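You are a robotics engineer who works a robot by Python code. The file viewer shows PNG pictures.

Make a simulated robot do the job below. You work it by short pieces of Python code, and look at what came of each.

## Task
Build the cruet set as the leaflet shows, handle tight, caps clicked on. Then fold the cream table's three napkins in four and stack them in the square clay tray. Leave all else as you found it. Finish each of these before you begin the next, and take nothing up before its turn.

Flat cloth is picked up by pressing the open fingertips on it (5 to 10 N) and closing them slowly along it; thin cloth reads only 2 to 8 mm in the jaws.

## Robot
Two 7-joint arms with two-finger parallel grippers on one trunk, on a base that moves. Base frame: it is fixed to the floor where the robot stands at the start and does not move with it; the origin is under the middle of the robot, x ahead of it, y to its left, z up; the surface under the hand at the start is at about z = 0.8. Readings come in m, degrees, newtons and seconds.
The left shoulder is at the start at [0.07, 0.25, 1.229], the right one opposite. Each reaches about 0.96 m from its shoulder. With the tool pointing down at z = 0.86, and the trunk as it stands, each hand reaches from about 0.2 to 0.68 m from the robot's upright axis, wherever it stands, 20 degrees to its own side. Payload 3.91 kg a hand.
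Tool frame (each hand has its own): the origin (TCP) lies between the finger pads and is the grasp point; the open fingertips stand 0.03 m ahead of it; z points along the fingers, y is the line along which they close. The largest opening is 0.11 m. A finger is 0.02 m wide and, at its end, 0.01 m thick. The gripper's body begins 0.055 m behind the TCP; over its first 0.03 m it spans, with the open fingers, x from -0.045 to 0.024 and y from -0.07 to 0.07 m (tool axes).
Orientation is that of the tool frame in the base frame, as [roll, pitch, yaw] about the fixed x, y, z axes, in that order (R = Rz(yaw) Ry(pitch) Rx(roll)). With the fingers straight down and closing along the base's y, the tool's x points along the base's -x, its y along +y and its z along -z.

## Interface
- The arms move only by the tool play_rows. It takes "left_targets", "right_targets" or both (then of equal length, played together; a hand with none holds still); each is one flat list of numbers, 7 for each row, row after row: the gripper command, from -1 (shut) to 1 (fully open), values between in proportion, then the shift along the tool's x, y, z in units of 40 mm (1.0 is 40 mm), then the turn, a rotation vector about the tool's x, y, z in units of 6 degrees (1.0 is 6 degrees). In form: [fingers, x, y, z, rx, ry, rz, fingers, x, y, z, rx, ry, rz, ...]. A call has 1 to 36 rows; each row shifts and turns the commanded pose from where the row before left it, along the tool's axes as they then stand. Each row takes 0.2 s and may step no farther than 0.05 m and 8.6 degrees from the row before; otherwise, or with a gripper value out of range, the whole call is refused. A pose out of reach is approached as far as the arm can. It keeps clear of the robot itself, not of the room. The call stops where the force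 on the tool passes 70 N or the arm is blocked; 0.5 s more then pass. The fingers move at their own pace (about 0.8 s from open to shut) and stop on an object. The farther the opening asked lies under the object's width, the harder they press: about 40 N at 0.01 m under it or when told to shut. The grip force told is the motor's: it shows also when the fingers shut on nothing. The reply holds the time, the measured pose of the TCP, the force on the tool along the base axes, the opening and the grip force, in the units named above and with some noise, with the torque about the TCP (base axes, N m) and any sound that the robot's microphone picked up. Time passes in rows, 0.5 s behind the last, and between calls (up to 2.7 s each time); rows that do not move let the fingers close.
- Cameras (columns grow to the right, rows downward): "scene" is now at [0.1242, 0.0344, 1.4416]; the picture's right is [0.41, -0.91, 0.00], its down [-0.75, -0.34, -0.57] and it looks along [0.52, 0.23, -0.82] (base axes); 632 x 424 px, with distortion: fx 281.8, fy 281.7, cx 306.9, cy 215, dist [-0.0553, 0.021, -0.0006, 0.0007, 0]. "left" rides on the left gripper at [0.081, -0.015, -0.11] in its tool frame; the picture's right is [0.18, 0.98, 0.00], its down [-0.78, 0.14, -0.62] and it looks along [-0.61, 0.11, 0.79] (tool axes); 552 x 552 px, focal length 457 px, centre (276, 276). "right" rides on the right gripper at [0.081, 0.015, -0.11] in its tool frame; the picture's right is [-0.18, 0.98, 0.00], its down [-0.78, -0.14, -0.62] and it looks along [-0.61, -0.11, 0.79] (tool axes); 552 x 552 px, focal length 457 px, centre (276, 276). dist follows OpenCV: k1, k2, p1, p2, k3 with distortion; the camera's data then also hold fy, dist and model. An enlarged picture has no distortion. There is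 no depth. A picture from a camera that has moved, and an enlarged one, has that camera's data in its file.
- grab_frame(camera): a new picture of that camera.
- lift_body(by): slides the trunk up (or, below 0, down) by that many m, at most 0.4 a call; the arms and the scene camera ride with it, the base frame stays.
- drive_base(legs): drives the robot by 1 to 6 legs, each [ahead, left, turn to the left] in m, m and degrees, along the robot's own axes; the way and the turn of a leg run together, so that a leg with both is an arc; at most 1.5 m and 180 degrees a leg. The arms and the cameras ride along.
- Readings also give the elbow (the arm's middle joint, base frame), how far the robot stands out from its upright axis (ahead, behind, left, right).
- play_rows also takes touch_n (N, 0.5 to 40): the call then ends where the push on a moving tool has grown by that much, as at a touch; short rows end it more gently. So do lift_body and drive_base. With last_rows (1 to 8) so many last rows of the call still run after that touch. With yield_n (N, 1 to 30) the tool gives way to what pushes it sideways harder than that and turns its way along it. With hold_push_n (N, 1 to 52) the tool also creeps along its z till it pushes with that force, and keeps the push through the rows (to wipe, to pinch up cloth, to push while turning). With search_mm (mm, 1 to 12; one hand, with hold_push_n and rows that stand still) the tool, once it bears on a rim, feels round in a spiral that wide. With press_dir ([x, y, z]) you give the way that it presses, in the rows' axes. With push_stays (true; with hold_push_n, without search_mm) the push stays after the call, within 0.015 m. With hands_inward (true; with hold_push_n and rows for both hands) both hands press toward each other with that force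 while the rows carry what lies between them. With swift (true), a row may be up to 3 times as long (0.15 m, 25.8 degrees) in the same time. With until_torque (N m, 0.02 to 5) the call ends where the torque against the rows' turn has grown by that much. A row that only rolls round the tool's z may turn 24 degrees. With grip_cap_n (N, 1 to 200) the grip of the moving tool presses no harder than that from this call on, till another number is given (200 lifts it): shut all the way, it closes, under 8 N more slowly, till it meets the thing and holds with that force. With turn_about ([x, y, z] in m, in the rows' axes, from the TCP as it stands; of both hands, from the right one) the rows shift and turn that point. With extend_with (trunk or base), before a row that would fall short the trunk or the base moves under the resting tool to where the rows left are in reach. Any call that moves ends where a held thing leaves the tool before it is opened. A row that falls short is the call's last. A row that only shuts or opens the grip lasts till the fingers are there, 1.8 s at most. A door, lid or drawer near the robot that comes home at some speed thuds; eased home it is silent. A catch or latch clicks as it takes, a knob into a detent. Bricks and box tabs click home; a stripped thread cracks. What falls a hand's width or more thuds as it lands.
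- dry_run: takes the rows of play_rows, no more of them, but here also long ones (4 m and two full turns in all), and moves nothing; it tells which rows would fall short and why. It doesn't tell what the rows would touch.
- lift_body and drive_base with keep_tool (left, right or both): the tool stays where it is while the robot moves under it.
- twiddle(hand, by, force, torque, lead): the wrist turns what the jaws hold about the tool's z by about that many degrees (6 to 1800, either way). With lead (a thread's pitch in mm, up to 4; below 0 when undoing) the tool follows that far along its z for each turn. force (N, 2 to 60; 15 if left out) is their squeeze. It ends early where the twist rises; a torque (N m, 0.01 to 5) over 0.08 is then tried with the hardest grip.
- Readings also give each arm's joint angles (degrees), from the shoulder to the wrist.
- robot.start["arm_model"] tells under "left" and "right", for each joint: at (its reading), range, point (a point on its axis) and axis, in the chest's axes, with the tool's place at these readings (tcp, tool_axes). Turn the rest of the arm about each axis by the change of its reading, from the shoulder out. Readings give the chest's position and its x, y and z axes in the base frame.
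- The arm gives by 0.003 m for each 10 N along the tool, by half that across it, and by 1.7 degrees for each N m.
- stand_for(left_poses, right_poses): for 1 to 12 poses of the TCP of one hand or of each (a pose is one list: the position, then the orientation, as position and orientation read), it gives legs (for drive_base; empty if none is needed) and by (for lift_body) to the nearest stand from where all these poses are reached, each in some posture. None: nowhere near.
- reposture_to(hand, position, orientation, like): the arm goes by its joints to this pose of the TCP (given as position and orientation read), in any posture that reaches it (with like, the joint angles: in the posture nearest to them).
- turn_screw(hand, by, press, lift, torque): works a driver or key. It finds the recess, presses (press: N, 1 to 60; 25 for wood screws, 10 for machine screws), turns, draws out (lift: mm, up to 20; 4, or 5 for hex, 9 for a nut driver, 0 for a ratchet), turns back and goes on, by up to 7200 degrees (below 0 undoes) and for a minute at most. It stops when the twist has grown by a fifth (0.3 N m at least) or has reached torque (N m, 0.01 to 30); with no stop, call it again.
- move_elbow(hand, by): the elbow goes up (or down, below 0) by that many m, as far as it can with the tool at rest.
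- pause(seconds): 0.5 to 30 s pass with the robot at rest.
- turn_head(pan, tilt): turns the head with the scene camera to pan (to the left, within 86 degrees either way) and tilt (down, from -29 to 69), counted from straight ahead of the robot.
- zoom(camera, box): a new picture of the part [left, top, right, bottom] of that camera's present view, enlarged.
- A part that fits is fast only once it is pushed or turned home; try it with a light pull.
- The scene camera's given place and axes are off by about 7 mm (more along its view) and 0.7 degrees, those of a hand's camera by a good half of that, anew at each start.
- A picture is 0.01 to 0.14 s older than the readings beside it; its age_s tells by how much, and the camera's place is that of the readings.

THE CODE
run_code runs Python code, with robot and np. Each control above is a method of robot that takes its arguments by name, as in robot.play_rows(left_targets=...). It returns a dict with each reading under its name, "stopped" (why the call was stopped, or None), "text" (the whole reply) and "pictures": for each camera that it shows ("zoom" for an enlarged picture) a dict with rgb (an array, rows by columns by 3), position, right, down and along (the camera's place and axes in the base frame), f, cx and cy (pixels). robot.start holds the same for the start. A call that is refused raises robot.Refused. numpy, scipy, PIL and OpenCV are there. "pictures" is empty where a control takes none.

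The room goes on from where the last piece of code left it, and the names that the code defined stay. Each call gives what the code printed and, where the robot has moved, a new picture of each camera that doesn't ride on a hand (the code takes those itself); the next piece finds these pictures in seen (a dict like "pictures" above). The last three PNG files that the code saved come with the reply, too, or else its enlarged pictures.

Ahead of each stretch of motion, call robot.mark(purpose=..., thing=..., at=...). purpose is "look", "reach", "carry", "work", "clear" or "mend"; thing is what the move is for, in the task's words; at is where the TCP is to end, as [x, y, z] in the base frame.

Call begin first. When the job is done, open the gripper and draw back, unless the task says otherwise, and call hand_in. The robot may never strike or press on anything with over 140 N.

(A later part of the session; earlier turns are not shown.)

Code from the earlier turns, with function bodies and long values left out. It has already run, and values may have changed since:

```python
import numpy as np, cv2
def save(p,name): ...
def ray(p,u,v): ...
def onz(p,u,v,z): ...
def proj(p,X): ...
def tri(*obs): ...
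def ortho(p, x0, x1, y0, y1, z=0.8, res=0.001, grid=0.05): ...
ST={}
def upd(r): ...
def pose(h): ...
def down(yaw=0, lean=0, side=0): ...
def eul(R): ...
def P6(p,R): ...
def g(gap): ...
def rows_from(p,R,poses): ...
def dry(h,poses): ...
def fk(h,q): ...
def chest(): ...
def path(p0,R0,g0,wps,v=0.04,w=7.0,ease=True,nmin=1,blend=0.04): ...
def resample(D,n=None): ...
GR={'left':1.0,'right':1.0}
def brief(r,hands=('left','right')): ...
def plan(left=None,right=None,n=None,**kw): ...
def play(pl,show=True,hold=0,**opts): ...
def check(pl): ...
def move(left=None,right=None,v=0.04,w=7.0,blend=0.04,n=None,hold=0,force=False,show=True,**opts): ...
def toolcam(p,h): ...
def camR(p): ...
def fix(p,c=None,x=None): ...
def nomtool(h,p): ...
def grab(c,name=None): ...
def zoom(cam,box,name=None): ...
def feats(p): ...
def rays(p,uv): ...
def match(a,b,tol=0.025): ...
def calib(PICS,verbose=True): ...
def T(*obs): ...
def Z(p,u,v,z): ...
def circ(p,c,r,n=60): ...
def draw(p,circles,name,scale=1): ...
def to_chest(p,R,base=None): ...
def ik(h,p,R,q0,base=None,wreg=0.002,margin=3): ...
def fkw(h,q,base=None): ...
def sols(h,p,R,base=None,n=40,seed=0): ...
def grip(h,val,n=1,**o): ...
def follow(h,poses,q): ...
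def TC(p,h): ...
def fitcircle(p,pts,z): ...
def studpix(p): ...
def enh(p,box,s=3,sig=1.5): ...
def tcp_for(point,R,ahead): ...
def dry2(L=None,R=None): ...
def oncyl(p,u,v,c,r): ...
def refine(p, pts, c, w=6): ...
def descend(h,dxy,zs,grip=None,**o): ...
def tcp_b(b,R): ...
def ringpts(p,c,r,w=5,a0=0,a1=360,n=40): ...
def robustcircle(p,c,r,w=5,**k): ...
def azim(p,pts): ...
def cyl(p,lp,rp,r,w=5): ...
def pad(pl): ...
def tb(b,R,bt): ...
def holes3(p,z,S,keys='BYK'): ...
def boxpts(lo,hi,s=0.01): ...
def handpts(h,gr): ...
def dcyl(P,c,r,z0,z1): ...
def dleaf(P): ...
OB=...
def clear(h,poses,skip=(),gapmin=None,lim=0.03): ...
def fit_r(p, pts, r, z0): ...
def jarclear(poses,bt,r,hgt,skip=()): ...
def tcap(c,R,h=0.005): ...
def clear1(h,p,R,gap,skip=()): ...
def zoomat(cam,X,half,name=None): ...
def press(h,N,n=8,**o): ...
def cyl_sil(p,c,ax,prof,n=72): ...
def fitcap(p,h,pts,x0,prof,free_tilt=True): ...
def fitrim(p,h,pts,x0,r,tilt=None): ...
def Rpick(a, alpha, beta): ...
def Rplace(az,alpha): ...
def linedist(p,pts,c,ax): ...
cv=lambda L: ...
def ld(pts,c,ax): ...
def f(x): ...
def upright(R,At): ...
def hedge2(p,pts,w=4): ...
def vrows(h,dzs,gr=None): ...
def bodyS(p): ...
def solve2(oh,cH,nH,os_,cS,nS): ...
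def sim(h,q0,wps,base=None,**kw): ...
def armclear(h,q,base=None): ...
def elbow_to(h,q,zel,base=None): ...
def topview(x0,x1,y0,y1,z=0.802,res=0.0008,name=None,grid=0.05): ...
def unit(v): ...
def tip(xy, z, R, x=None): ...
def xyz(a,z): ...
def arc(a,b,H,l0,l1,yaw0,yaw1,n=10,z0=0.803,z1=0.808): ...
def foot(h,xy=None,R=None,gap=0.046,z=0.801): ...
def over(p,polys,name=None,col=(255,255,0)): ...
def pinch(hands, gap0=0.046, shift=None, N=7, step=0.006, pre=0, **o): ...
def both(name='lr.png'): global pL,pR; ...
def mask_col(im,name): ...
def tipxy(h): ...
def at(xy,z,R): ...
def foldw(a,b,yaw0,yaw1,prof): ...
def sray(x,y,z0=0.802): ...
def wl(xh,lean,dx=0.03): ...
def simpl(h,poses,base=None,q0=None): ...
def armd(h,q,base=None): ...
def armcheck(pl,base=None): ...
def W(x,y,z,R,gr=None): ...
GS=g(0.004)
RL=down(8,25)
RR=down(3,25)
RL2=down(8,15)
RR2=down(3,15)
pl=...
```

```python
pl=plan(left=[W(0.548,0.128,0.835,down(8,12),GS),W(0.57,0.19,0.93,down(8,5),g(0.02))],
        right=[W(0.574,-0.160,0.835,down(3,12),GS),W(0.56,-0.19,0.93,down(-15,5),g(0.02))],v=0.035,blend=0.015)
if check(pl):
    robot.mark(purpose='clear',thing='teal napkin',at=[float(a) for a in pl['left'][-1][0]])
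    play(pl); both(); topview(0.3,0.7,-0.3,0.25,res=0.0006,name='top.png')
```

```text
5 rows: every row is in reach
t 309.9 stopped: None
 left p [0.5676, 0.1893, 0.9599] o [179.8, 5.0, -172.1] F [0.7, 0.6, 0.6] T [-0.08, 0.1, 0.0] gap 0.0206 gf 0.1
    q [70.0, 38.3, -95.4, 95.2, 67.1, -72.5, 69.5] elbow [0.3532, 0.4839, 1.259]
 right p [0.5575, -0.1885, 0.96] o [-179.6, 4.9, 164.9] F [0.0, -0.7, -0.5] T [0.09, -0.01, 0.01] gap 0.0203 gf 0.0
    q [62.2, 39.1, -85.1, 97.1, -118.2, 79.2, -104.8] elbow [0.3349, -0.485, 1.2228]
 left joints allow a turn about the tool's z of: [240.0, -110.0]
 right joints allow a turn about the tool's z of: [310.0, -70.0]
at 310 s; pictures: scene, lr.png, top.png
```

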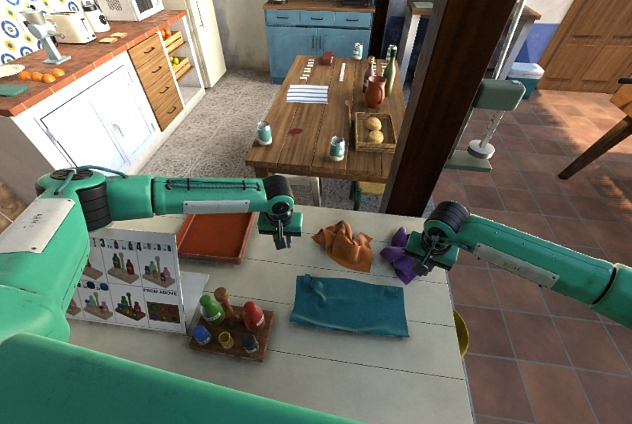

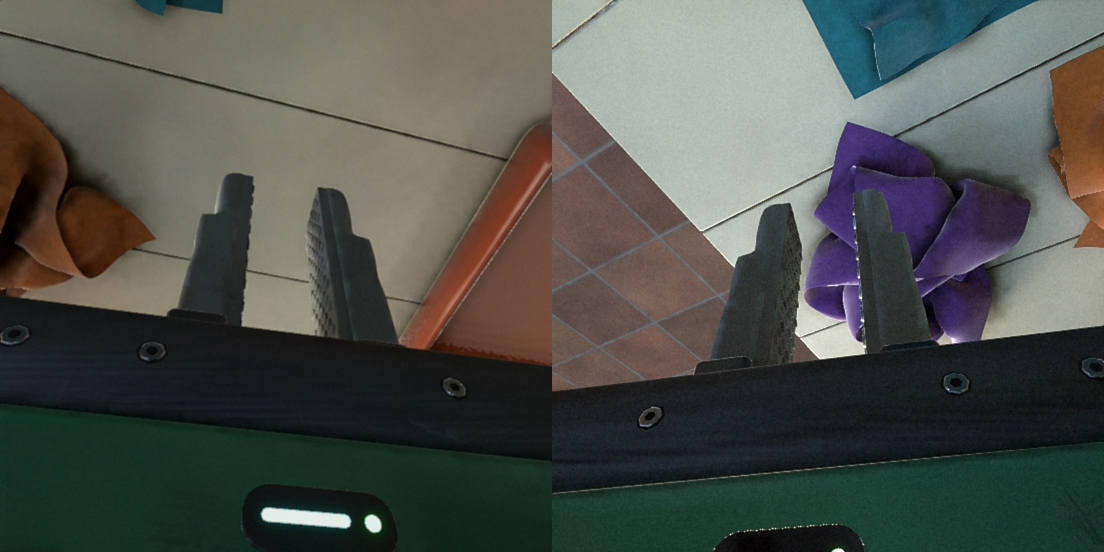

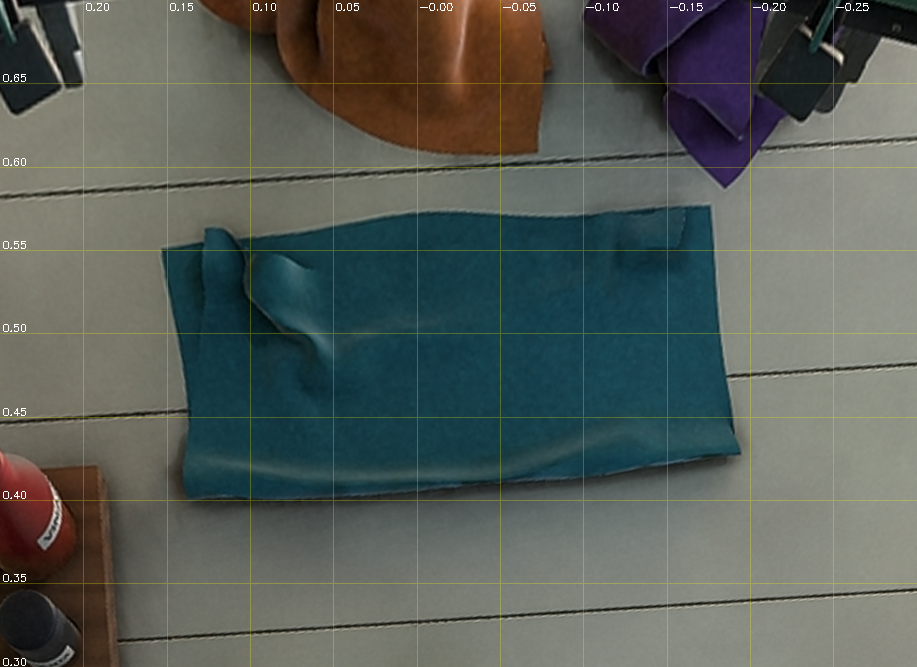

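```python
Y2=-85.3
def R2(l): return down(Y2,l)
P2=np.array([0.488,0.120])
G2=g(0.042)
WR=[W(0.53,-0.05,0.93,down(-50,12),G2),(tip(P2,0.87,R2(30)),R2(30),G2),(tip(P2,0.825,R2(30)),R2(30),G2)]
WL=[((0.63,0.33,1.03),down(8,5),g(0.04))]
plR=plan(right=WR); plL=plan(left=WL,n=7); pl=pad({**plL,**plR})
clear('right',pl['right'],skip=(),lim=0.05); armcheck(pl); check(pl)
def f2(y,z,l): return W(0.488+(0.12-y)*0.082,y,z,R2(l),-1)
ARC2=[f2(0.108,0.835,24),f2(0.05,0.89,-8),f2(-0.016,0.945,-42),f2(-0.085,0.878,-62),f2(-0.127,0.836,-70)]
o=sim('right',simpl('right',pl['right'])[-1][0],ARC2)
for q,e in o[::2]+o[-1:]: print(np.round(q),round(e,2),np.round(fkw('right',q)[0][3],2))
print(dry2(R=[(w[0],w[1]) for w in WR+ARC2]))
```

```text
right clearances: {('fing', 'table'): (0.025, 13), ('body', 'rneck'): (0.033, 13), ('body', 'rcone'): (0.039, 13), ('body', 'rbody'): (0.043, 13)}
left leaflet 0.174 (row 0) cruet 0.218 (row 0) err 0.00 end q [ 76.  49. -91.  86.  78. -74.  48.] elbow [0.32 0.54 1.3 ]
right leaflet 0.209 (row 12) cruet 0.117 (row 13) err 0.00 end q [  50.  -19.  -89.   44. -140.  101.  -25.] elbow [ 0.34 -0.1   1.13]
14 rows: every row is in reach
[  51.  -17.  -89.   47. -139.  101.  -25.] 0.0 [ 0.34 -0.11  1.13]
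[  50.   -6.  -83.   65. -137.   98.  -23.] 0.0 [ 0.35 -0.19  1.12]
[  48.    5.  -77.   80. -133.   92.  -25.] 0.0 [ 0.35 -0.26  1.11]
[  45.   14.  -70.   89. -128.   84.  -29.] 0.0 [ 0.33 -0.33  1.1 ]
[  41.   22.  -63.   95. -119.   75.  -36.] 0.0 [ 0.3  -0.39  1.09]
[  36.   29.  -56.   97. -107.   68.  -47.] 0.0 [ 0.27 -0.43  1.09]
[ 27.  32. -47.  91. -91.  62. -69.] 0.0 [ 0.22 -0.45  1.07]
[ 21.  30. -39.  76. -75.  67. -93.] 0.0 [ 0.19 -0.44  1.05]
[  20.   28.  -36.   67.  -70.   72. -103.] 0.0 [ 0.19 -0.43  1.04]
[  20.   28.  -36.   67.  -70.   72. -103.] 0.0 [ 0.19 -0.43  1.04]
right hand would fall short: row 2, 3, 4, 5 (row 2: the arm would meet the other arm; short by 0.088 m and 19.0 degrees; another posture of the arm reaches the last pose; with extend_with the robot looks for a place from which the rows are in reach)
at 310 s; pictures: scene
```

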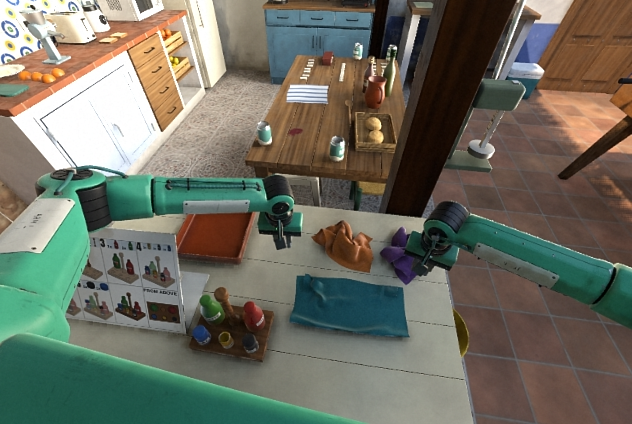

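```python
robot.mark(purpose='reach',thing='teal napkin, left end',at=[float(a) for a in tip(P2,0.805,R2(30))])
play(pl); 
def foot2(h,xy,R,gap,z):
    # fingertip outlines with their lowest edge at xy,z
    c=tip(xy,z,R); out=[]
    for s in(1,-1):
        q=np.array([[-0.01,s*gap/2,0.03],[0.01,s*gap/2,0.03],[0.01,s*(gap/2+0.01),0.03],[-0.01,s*(gap/2+0.01),0.03]])
        out.append(R.apply(q)+c)
    return out
pR=grab('right'); over(pR,foot2('right',P2,R2(30),0.042,0.806),'r.png')
```

```text
t 313.8 stopped: None
 left p [0.63, 0.3298, 1.0303] o [-180.0, 4.8, -172.2] F [0.6, 0.6, 0.6] T [-0.08, 0.09, 0.0] gap 0.0397 gf 0.0
    q [76.2, 48.7, -91.6, 87.2, 77.4, -74.3, 48.3] elbow [0.3179, 0.5391, 1.3051]
 right p [0.4879, 0.1263, 0.8561] o [179.7, 30.1, 94.7] F [-0.1, -0.3, -0.5] T [0.01, -0.07, -0.04] gap 0.0406 gf 0.1
    q [53.7, -17.9, -95.8, 46.8, -132.3, 99.3, -22.2] elbow [0.349, -0.106, 1.1491]
 left joints allow a turn about the tool's z of: [220.0, -120.0]
 right joints allow a turn about the tool's z of: [60.0, -150.0]
at 314 s; pictures: scene, r.png
```

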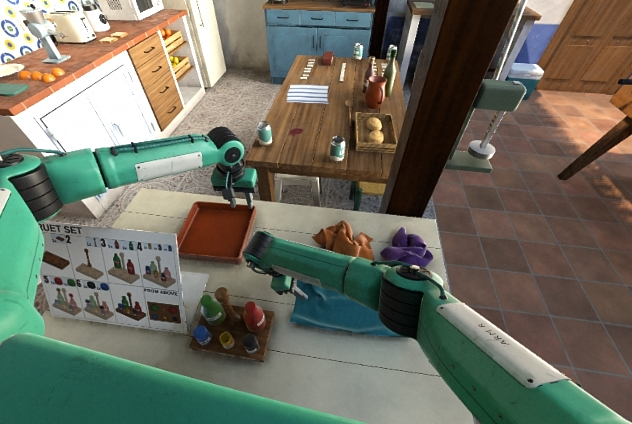

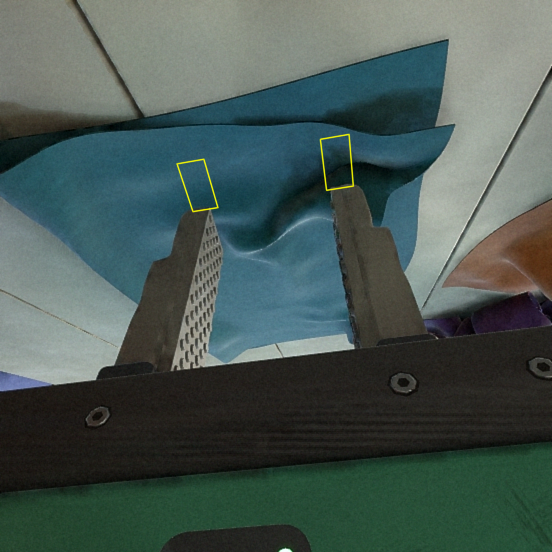

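```python
P2=np.array([0.487,0.1215])
play({'right':[(tip(P2,z,R2(30)),R2(30),G2) for z in(0.815,0.808)]},show=False)
def pdir(h): return [float(a) for a in pose(h)[1].inv().apply([0,0,-1])]
robot.mark(purpose='work',thing='teal napkin, pinch left end',at=[float(a) for a in tip(P2,0.802,R2(30))])
press('right',8,6)
pinch(['right'],gap0=0.042,N=8,press_dir=pdir('right'))
pR=grab('right','r.png')
```

```text
t 315.8 stopped: None
 right p [0.4871, 0.128, 0.8391] o [-179.7, 30.2, 94.5] F [0.0, -0.4, -0.3] T [0.03, -0.05, -0.04] gap 0.0406 gf 0.0
    q [55.8, -20.4, -104.3, 41.9, -123.3, 94.2, -21.3] elbow [0.3501, -0.0901, 1.162]
 right hand out of reach, approached as far as the arm can: row 3 (row 3: the arm would meet the robot's body; short by 0.0 m and 0.0 degrees)
 right joints allow a turn about the tool's z of: [40.0, -70.0]
t 316.5 stopped: None
 right p [0.4866, 0.1287, 0.8371] o [179.8, 30.2, 94.2] F [0.2, -0.3, -0.3] T [0.03, -0.02, -0.07] gap 0.0354 gf 0.0
    q [55.6, -20.6, -104.5, 41.7, -123.6, 93.9, -21.0] elbow [0.349, -0.089, 1.161]
 right hand out of reach, approached as far as the arm can: row 1 (row 1: the arm would meet the robot's body; short by 0.0 m and 0.0 degrees)
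 right joints allow a turn about the tool's z of: [40.0, -70.0]
at 317 s; pictures: scene, r.png
```

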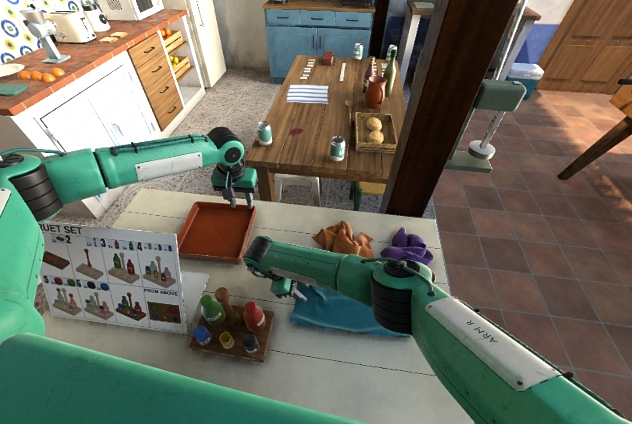

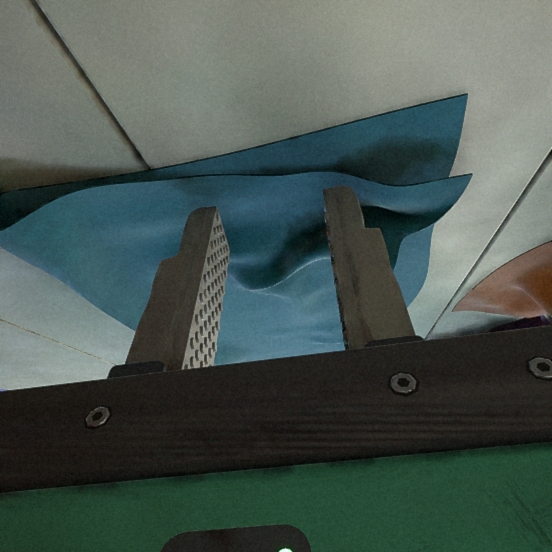

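```python
robot.mark(purpose='reach',thing='teal napkin, left end',at=[0.487,0.128,0.832])
r=upd(robot.lift_body(by=-0.05,keep_tool='right')); brief(r)
GR['right']=G2
print(dry2(R=[(tip(P2,0.795,R2(30)),R2(30))]+[(w[0],w[1]) for w in ARC2]))
```

```text
t 317.8 stopped: None
 left p [0.6301, 0.3299, 0.9804] o [-180.0, 4.8, -172.2] F [0.7, 0.5, 0.6] T [-0.07, 0.11, 0.0] gap 0.0397 gf 0.1
    q [76.8, 48.7, -92.4, 87.2, 77.8, -74.1, 48.3] elbow [0.319, 0.539, 1.2571]
 right p [0.4869, 0.1282, 0.8376] o [179.8, 30.1, 94.3] F [-0.2, -0.5, -0.6] T [0.03, -0.07, -0.03] gap 0.0354 gf 0.0
    q [60.3, -17.0, -102.2, 52.3, -121.1, 99.7, -17.3] elbow [0.373, -0.112, 1.1311]
every row is in reach
at 318 s; pictures: scene
```

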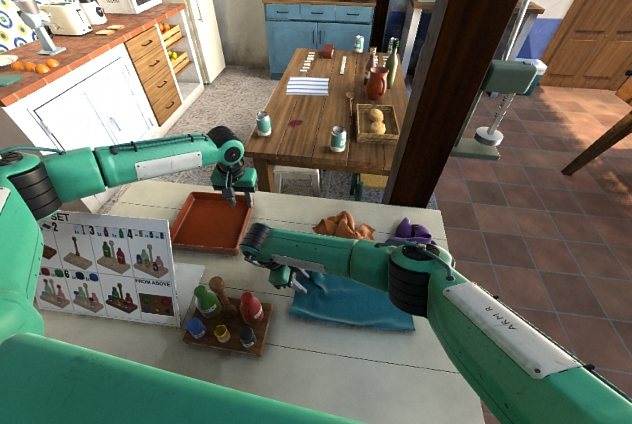

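```python
robot.mark(purpose='work',thing='teal napkin, pinch left end',at=[float(a) for a in tip(P2,0.802,R2(30))])
G2=g(0.040); GR['right']=G2
r=press('right',8,6)
if r['right_wrist_force'][2]>5:
    pinch(['right'],gap0=0.040,N=8,press_dir=pdir('right'))
pR=grab('right','r.png')
```

```text
t 319.3 stopped: None
 right p [0.4872, 0.1289, 0.8321] o [-180.0, 30.2, 94.4] F [0.8, -1.0, 8.6] T [-0.06, 0.08, -0.03] gap 0.0397 gf 0.0
    q [59.8, -17.7, -102.6, 50.5, -121.2, 99.0, -18.2] elbow [0.37, -0.1078, 1.1301]
 right joints allow a turn about the tool's z of: [180.0, -150.0]
t 327.3 stopped: None
 right p [0.4872, 0.1288, 0.832] o [-179.9, 30.0, 94.7] F [0.2, -1.4, 7.9] T [-0.04, -0.05, -0.04] gap 0.0023 gf 5.8
    q [59.9, -17.6, -102.6, 50.7, -121.1, 98.8, -18.3] elbow [0.3711, -0.1089, 1.1299]
 right joints allow a turn about the tool's z of: [180.0, -150.0]
at 327 s; pictures: scene, r.png
```

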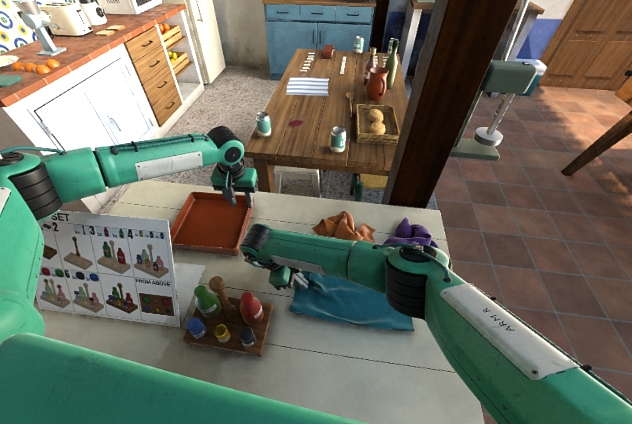

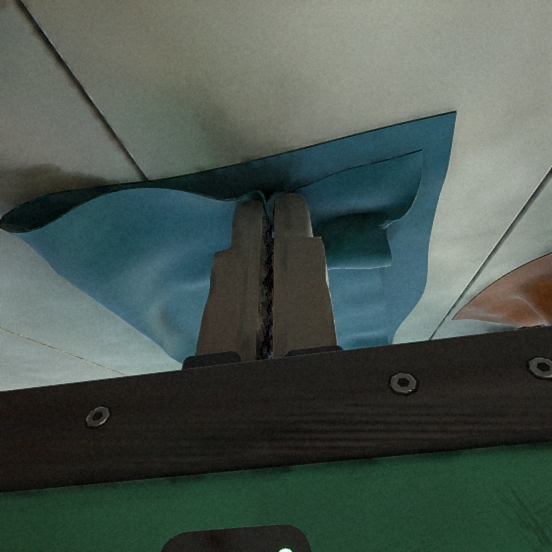

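```python
robot.mark(purpose='work',thing='teal napkin, second fold',at=[0.51,-0.155,0.846])
move(right=[f2(0.106,0.835,26)],v=0.015,blend=0.008)
pR=grab('right','r.png'); pz=zoomat('scene',[0.48,0.09,0.81],35,'z.png')
```

```text
4 rows: every row is in reach
t 328.4 stopped: None
 right p [0.4879, 0.1184, 0.8585] o [-179.9, 26.1, 94.8] F [-0.1, -0.3, -0.7] T [0.01, -0.05, -0.04] gap 0.0023 gf 5.1
    q [62.4, -12.2, -100.0, 60.9, -119.7, 99.3, -15.6] elbow [0.3889, -0.1441, 1.1401]
 right joints allow a turn about the tool's z of: [200.0, -160.0]
at 329 s; pictures: scene, r.png, z.png
```

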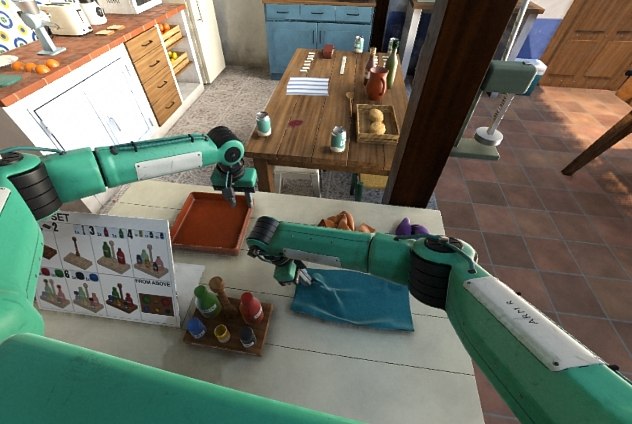

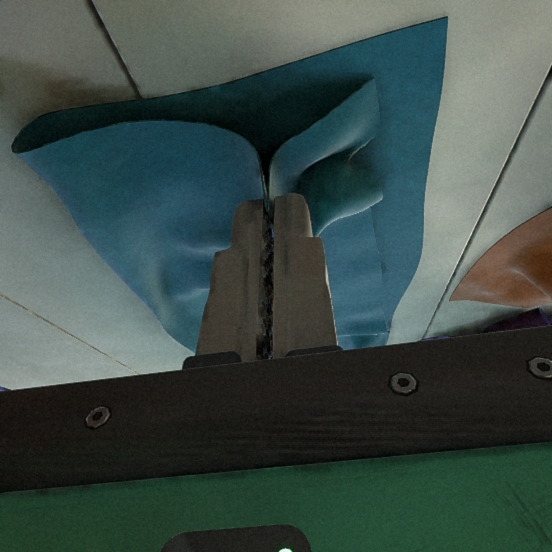

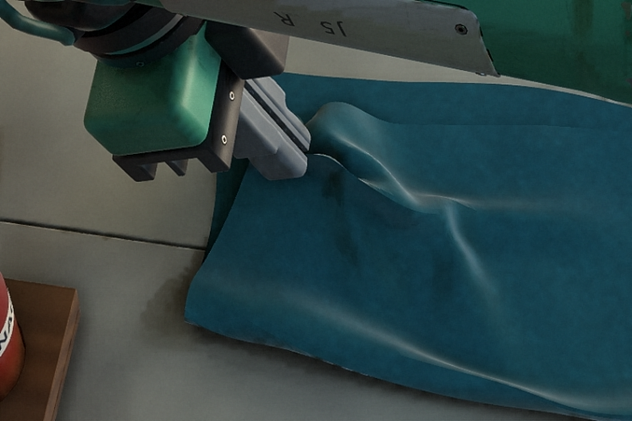

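```python
for uv in[(447,17),(300,58),(230,80),(145,96),(60,110),(432,150),(420,260)]: print(uv,Z(pR,*uv,0.801))
robot.mark(purpose='mend',thing='teal napkin, top layer',at=[0.492,0.133,0.833])
P2b=np.array([0.491,0.126])
move(right=[(tip(P2b,0.812,R2(28)),R2(28),-1),(tip(P2b,0.8035,R2(28)),R2(28),-1)],v=0.015,blend=0.006,show=False)
r=upd(robot.play_rows(right_targets=[-1,0,0,0,0,0,0]*3+sum([[g(x),0,0.0001*(-1)**i,0,0,0,0] for i,x in enumerate((0.012,0.022,0.032,0.042))],[]),hold_push_n=3,press_dir=pdir('right'))); GR['right']=g(0.042); brief(r,['right'])
pR=grab('right','r.png')
```

```text
(447, 17) [0.5445 0.1529 0.801 ]
(300, 58) [0.5026 0.1452 0.801 ]
(230, 80) [0.4805 0.1402 0.801 ]
(145, 96) [0.4527 0.1379 0.801 ]
(60, 110) [0.4241 0.1363 0.801 ]
(432, 150) [0.553  0.0966 0.801 ]
(420, 260) [0.5678 0.0012 0.801 ]
3 rows: every row is in reach
t 331.8 stopped: None
 right p [0.4904, 0.1312, 0.8327] o [-179.9, 28.0, 94.7] F [-0.1, -0.8, 2.1] T [0.0, -0.03, -0.04] gap 0.0418 gf 0.1
    q [60.3, -16.9, -102.2, 51.5, -120.5, 97.3, -18.4] elbow [0.3728, -0.1131, 1.131]
 right joints allow a turn about the tool's z of: [200.0, -150.0]
at 332 s; pictures: scene, r.png
```

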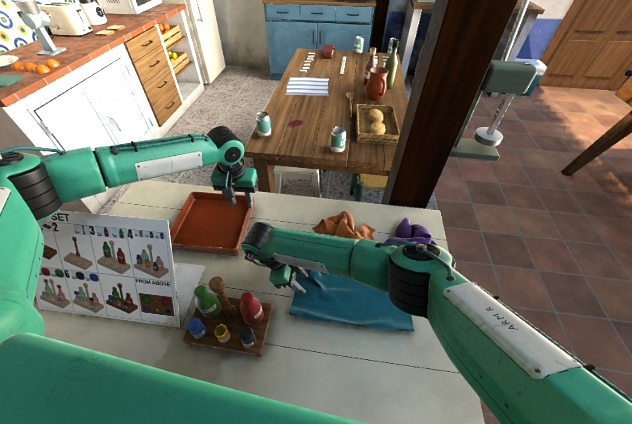

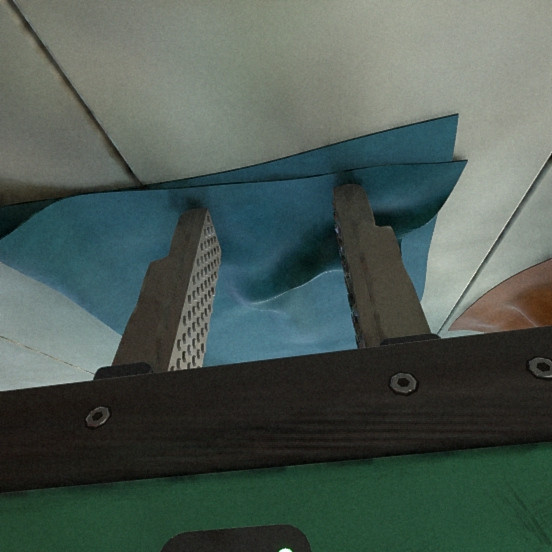

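```python
z2=zoom('right',[150,40,490,380],'z2.png')
im=ortho(fix(z2),0.45,0.58,0.08,0.17,0.802,0.00015,0.01); save(im,'o.png')
print(tipxy('right'))
```

```text
[0.4915 0.1172 0.8062]
at 332 s; pictures: z2.png, o.png
```

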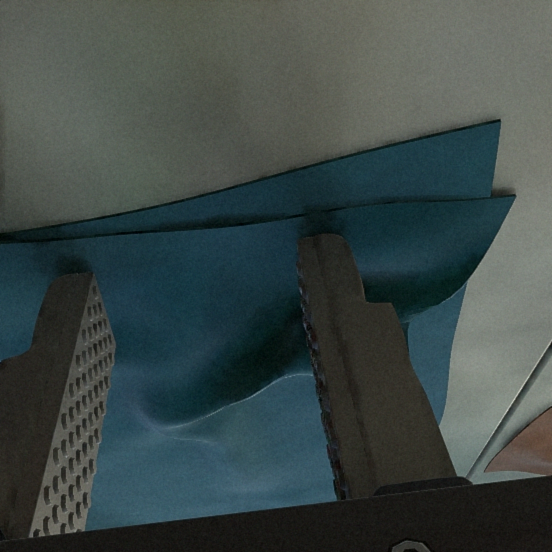

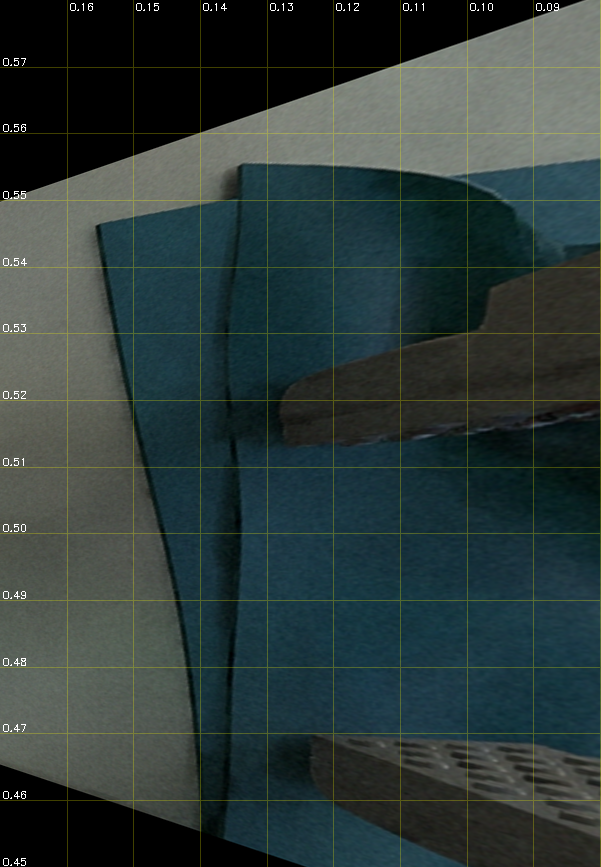

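```python
def pinch(hands,gap0=0.046,shift=None,N=7,step=0.006,pre=0,**o):
    gaps=list(np.arange(gap0-step,0.008,-step))+[0.0]; n=len(gaps); kw={}
    for h in hands:
        s=(shift or {}).get(h,0.0015); rows=[g(gap0),0,0,0,0,0,0]*pre
        for gp in gaps: rows+=[g(gp),0,s/n/0.04,0,0,0,0]
        rows+=[-1,0,0,0,0,0,0]*2
        kw[h+'_targets']=rows; GR[h]=-1
    r=upd(robot.play_rows(hold_push_n=N,**kw,**o)); brief(r,hands); return r
Y2=-84; P2=np.array([0.502,0.1402]); G2=g(0.042)
robot.mark(purpose='mend',thing='teal napkin, pinch both layers',at=[float(a) for a in tip(P2,0.802,R2(12))])
move(right=[(tip((0.492,0.128),0.814,R2(25)),R2(25),G2),(tip(P2,0.814,R2(12)),R2(12),G2),(tip(P2,0.805,R2(12)),R2(12),G2)],v=0.012,w=6,blend=0.004,show=False)
r=press('right',8,5)
pR=grab('right','r0.png')
if r['right_wrist_force'][2]>5:
    pinch(['right'],gap0=0.042,N=8,press_dir=pdir('right'))
pR=grab('right','r.png'); z2=zoom('right',[150,60,410,320],'z2.png')
```

```text
5 rows: every row is in reach
t 334.4 stopped: None
 right p [0.5027, 0.1366, 0.8325] o [180.0, 12.0, 95.8] F [-0.2, -1.3, 9.2] T [-0.04, 0.19, 0.02] gap 0.0420 gf 0.1
    q [60.4, -9.2, -97.0, 60.8, -119.6, 85.9, -19.7] elbow [0.3881, -0.1641, 1.1259]
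 right joints allow a turn about the tool's z of: [210.0, -150.0]
t 343.9 stopped: None
 right p [0.5026, 0.1372, 0.8328] o [179.8, 11.6, 95.6] F [-1.0, 0.1, 6.4] T [0.1, 0.03, -0.01] gap 0.0000 gf 0.0
    q [60.5, -9.1, -97.1, 61.1, -119.6, 85.5, -19.4] elbow [0.3879, -0.1649, 1.126]
 right joints allow a turn about the tool's z of: [210.0, -150.0]
at 344 s; pictures: scene, r0.png, r.png, z2.png
```

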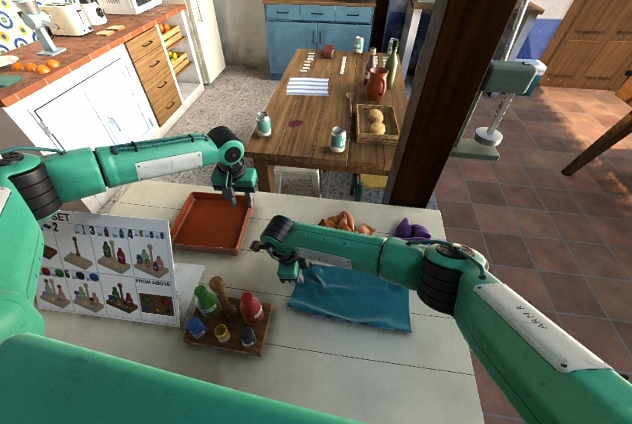

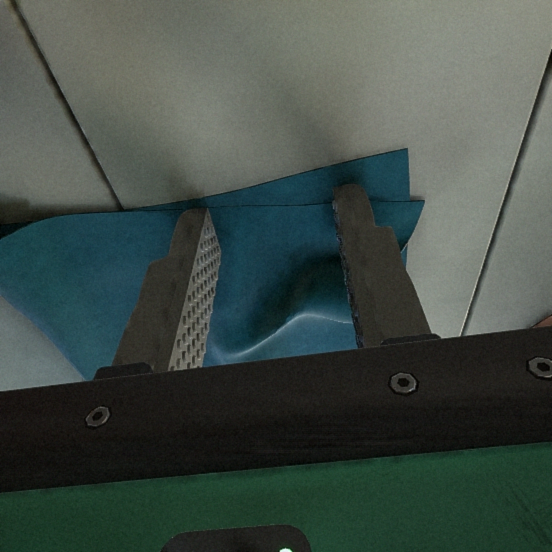

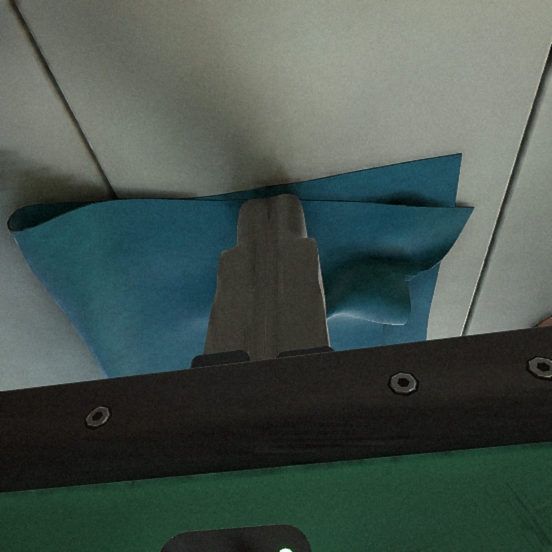

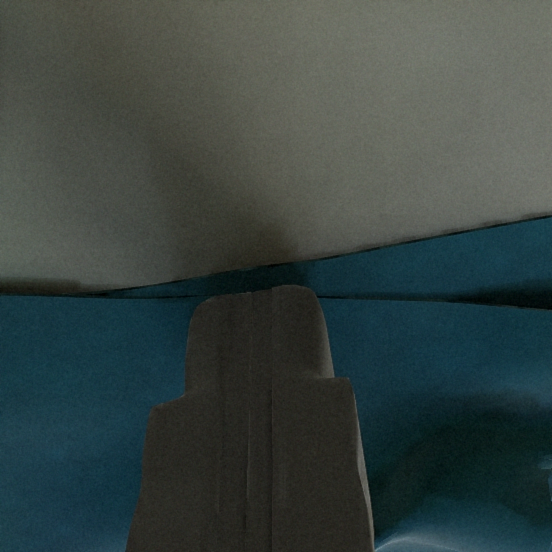

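```python
robot.mark(purpose='mend',thing='teal napkin, pinch both layers',at=[0.5026,0.137,0.8328])
r=upd(robot.play_rows(right_targets=sum([[g(x),0,-0.0004/0.04,0,0,0,0] for x in(0.012,0.022,0.032,0.042)],[])+[G2,0,0,0,0,0,0],hold_push_n=5,press_dir=pdir('right'))); GR['right']=G2; brief(r,['right'])
r=upd(robot.play_rows(right_targets=[G2,0,0,0,0.1,0,0]*2+[G2,0,0,0,0,0,0]*3,hold_push_n=9,press_dir=pdir('right'))); brief(r,['right'])
pR=grab('right','r.png')
```

```text
t 346.1 stopped: None
 right p [0.5022, 0.1372, 0.8329] o [180.0, 11.9, 95.9] F [1.2, -0.6, 5.1] T [0.05, 0.08, 0.0] gap 0.0415 gf 0.0
    q [60.5, -9.2, -97.2, 61.0, -119.4, 85.8, -19.6] elbow [0.3879, -0.1642, 1.127]
 right joints allow a turn about the tool's z of: [210.0, -150.0]
t 347.2 stopped: None
 right p [0.5027, 0.1375, 0.8326] o [-179.2, 12.0, 95.6] F [0.3, -1.6, 9.5] T [0.05, -0.11, 0.0] gap 0.0415 gf 0.0
    q [60.4, -9.6, -96.9, 59.9, -118.8, 86.1, -20.2] elbow [0.387, -0.1622, 1.1269]
 right joints allow a turn about the tool's z of: [210.0, -150.0]
at 347 s; pictures: scene, r.png
```

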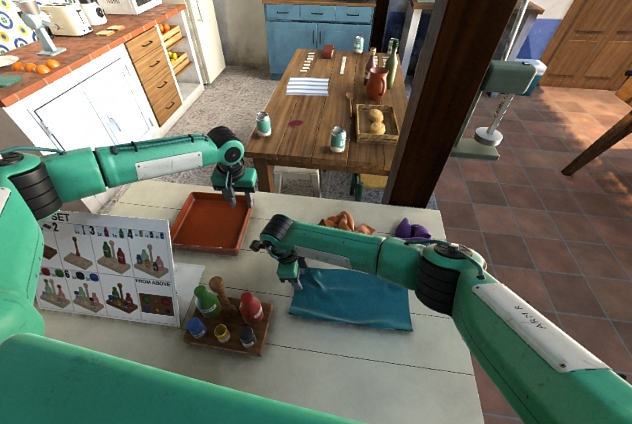

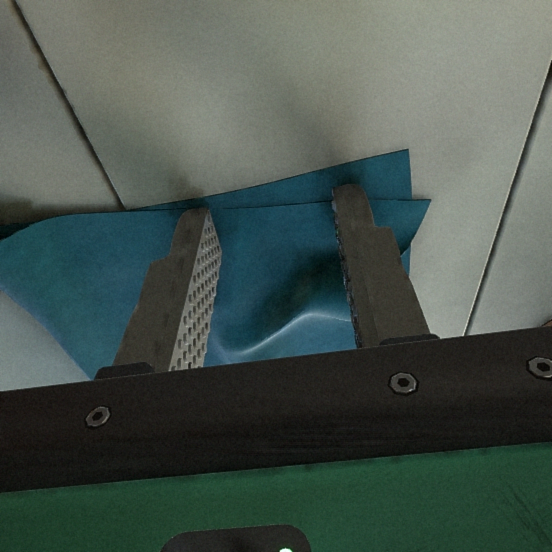

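```python
rows=sum([[g(x),0,0,0,0.03,0,0] for x in(0.036,0.030,0.024,0.018,0.012,0.0)],[])+[-1,0,0,0,0,0,0]*2
r=upd(robot.play_rows(right_targets=rows,hold_push_n=9,press_dir=pdir('right'))); GR['right']=-1; brief(r,['right'])
pR=grab('right','r.png'); z2=zoom('right',[150,60,410,320],'z2.png')
```

```text
t 349.0 stopped: None
 right p [0.503, 0.1374, 0.8326] o [-178.0, 12.0, 96.0] F [1.2, -1.3, 9.3] T [0.04, -0.12, -0.01] gap 0.0035 gf 5.2
    q [60.4, -9.8, -96.6, 59.0, -117.9, 86.4, -21.3] elbow [0.3871, -0.16, 1.1269]
 right joints allow a turn about the tool's z of: [210.0, -150.0]
at 349 s; pictures: scene, r.png, z2.png
```

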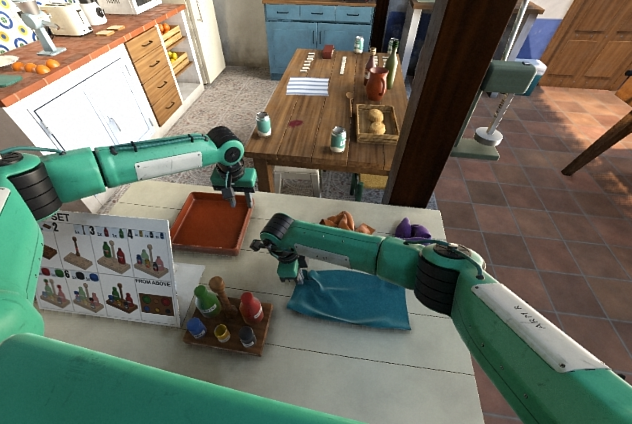

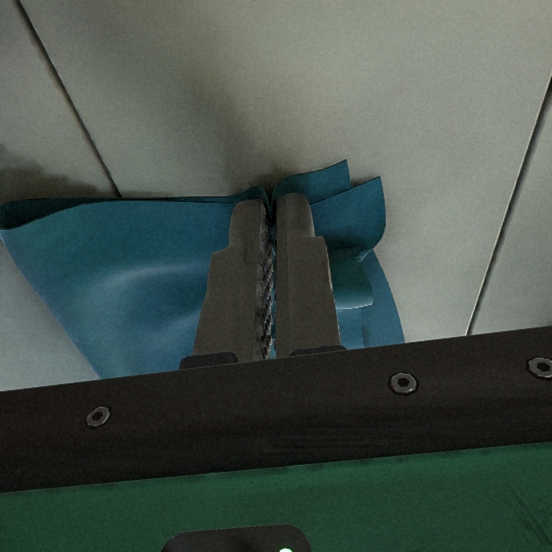

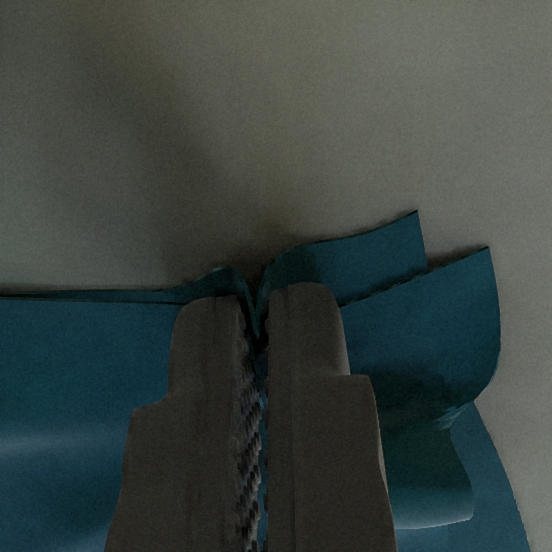

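```python
def f2(y,z,l): return W(0.503+(0.131-y)*0.085,y,z,R2(l),-1)
robot.mark(purpose='work',thing='teal napkin, second fold',at=[0.525,-0.155,0.846])
move(right=[f2(0.122,0.828,8),f2(0.055,0.895,-20),f2(0.0,0.94,-45)],v=0.022,w=6,blend=0.015)
pR=grab('right','r.png'); pz=zoomat('scene',[0.49,-0.03,0.85],55,'z.png'); pL=grab('left','l.png')
```

```text
12 rows: every row is in reach
t 352.0 stopped: None
 right p [0.5146, -0.0228, 0.9579] o [-180.0, -45.1, 95.8] F [-0.3, -0.7, -0.7] T [0.1, 0.06, 0.06] gap 0.0023 gf 40.0
    q [50.3, 35.0, -70.7, 98.2, -90.2, 55.0, -48.4] elbow [0.313, -0.4621, 1.1111]
 right joints allow a turn about the tool's z of: [220.0, -120.0]
at 352 s; pictures: scene, r.png, z.png, l.png
```

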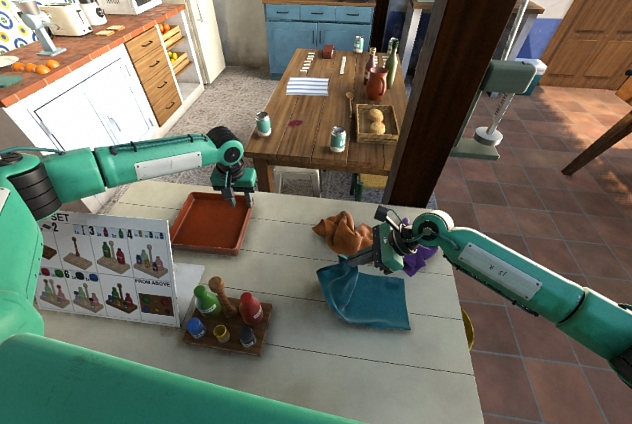

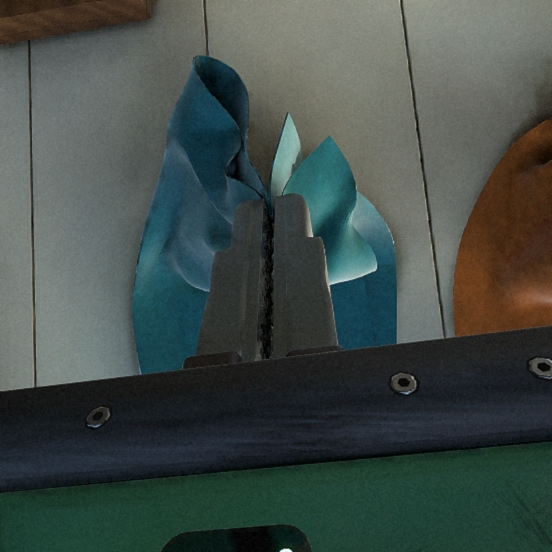

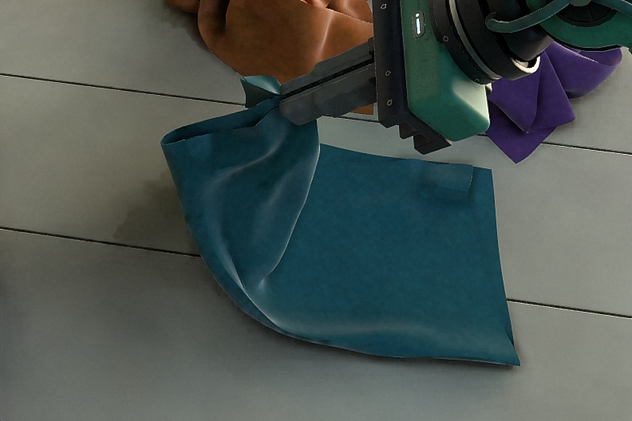

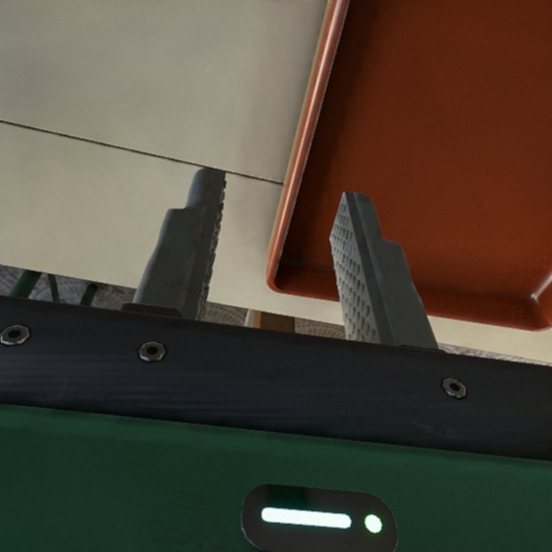

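```python
print('FR',Z(pz,492,169,0.802),'NR',Z(pz,520,366,0.805),'topFR',Z(pz,473,165,0.805))
print('wing',T((pz,163,143),(pR,197,58)))
print('c1',T((pz,245,108),(pR,288,113)),'c2',T((pz,241,77),(pR,330,136)))
print(tipxy('right'))
```

```text
FR [ 0.5774 -0.167   0.802 ] NR [ 0.4257 -0.1832  0.805 ] topFR [ 0.576  -0.1519  0.805 ]
wing (array([0.4791, 0.077 , 0.9162]), [0.0011, 0.0011])
c1 (array([0.5147, 0.0334, 0.9313]), [0.0074, 0.0074]) c2 (array([0.5342, 0.0328, 0.9287]), [0.0013, 0.0013])
[ 0.5125 -0.0017  0.9367]
at 352 s; pictures: none, as the robot has not moved
```

```python
def f2(y,z,l,dx=0.0): return W(0.503+(0.131-y)*0.1+dx,y,z,R2(l),-1)
move(right=[f2(-0.02,0.932,-52),f2(-0.095,0.862,-70)],v=0.02,w=6,blend=0.012)
pR=grab('right','r.png'); pz=zoomat('scene',[0.49,-0.07,0.83],50,'z.png'); topview(0.3,0.7,-0.3,0.15,z=0.81,res=0.0006,name='top.png')
```

```text
8 rows: every row is in reach
t 354.2 stopped: None
 right p [0.5279, -0.1228, 0.8721] o [-179.6, -70.0, 95.5] F [-0.1, -0.3, -0.4] T [0.02, 0.1, 0.12] gap 0.0023 gf 39.9
    q [31.5, 36.4, -53.8, 77.2, -57.2, 61.5, -96.1] elbow [0.2319, -0.4732, 1.045]
 right joints allow a turn about the tool's z of: [320.0, -80.0]
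at 354 s; pictures: scene, r.png, z.png, top.png
```

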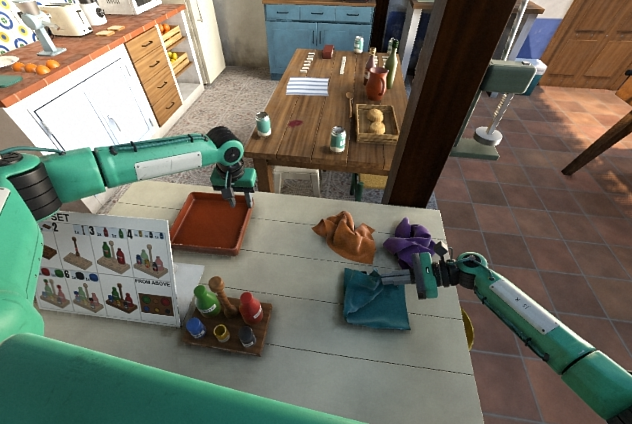

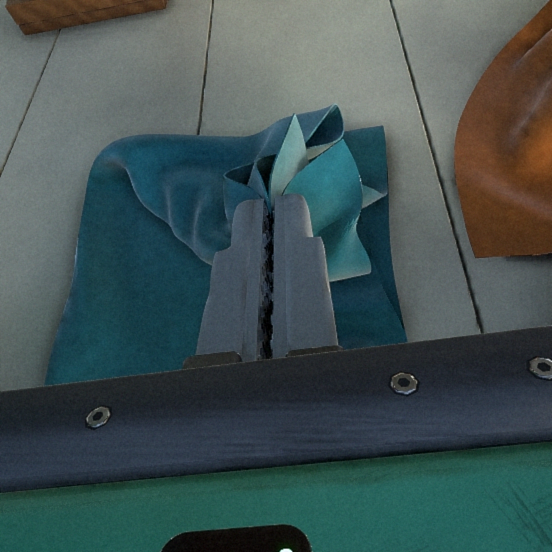

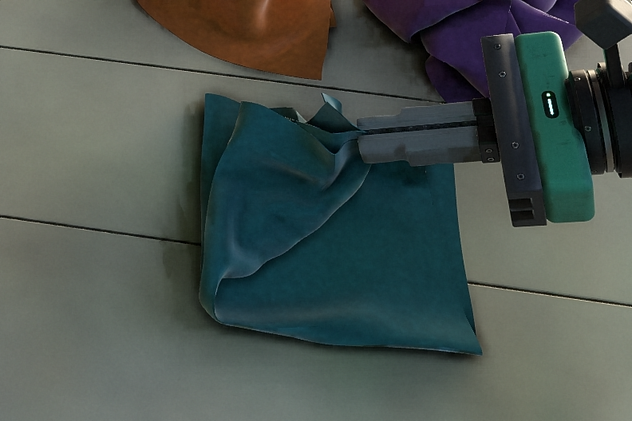

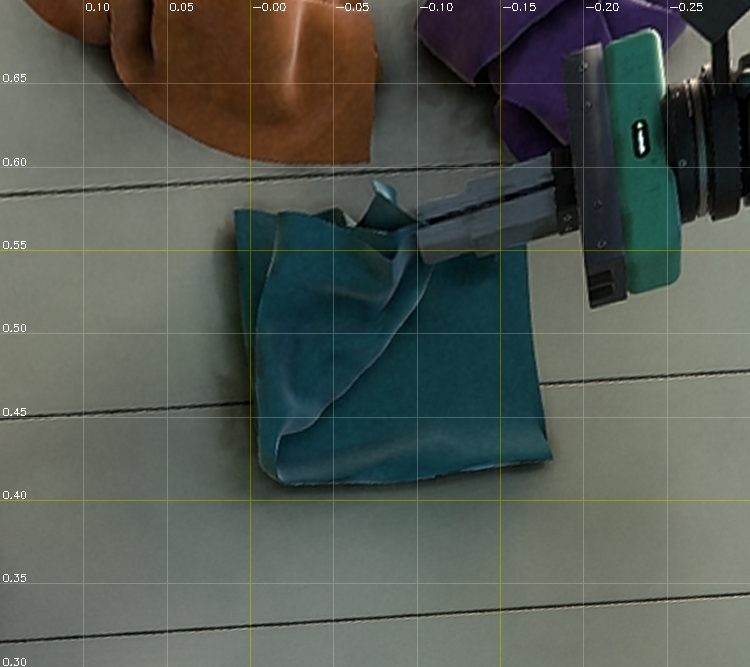

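```python
move(right=[f2(-0.122,0.862,-72,0.002),f2(-0.142,0.846,-73,0.004)],v=0.014,w=6,blend=0.008)
pR=grab('right','r.png'); pz=zoomat('scene',[0.49,-0.07,0.83],50,'z.png'); topview(0.3,0.7,-0.3,0.15,z=0.81,res=0.0006,name='top.png')
```

```text
5 rows: every row is in reach
t 356.1 stopped: None
 right p [0.5379, -0.1706, 0.8549] o [179.7, -73.1, 96.5] F [-0.3, -0.2, -0.4] T [0.02, 0.1, 0.09] gap 0.0023 gf 40.3
    q [30.6, 36.2, -50.7, 68.7, -52.6, 69.3, -104.2] elbow [0.2289, -0.4719, 1.043]
 right joints allow a turn about the tool's z of: [320.0, -70.0]
at 356 s; pictures: scene, r.png, z.png, top.png
```

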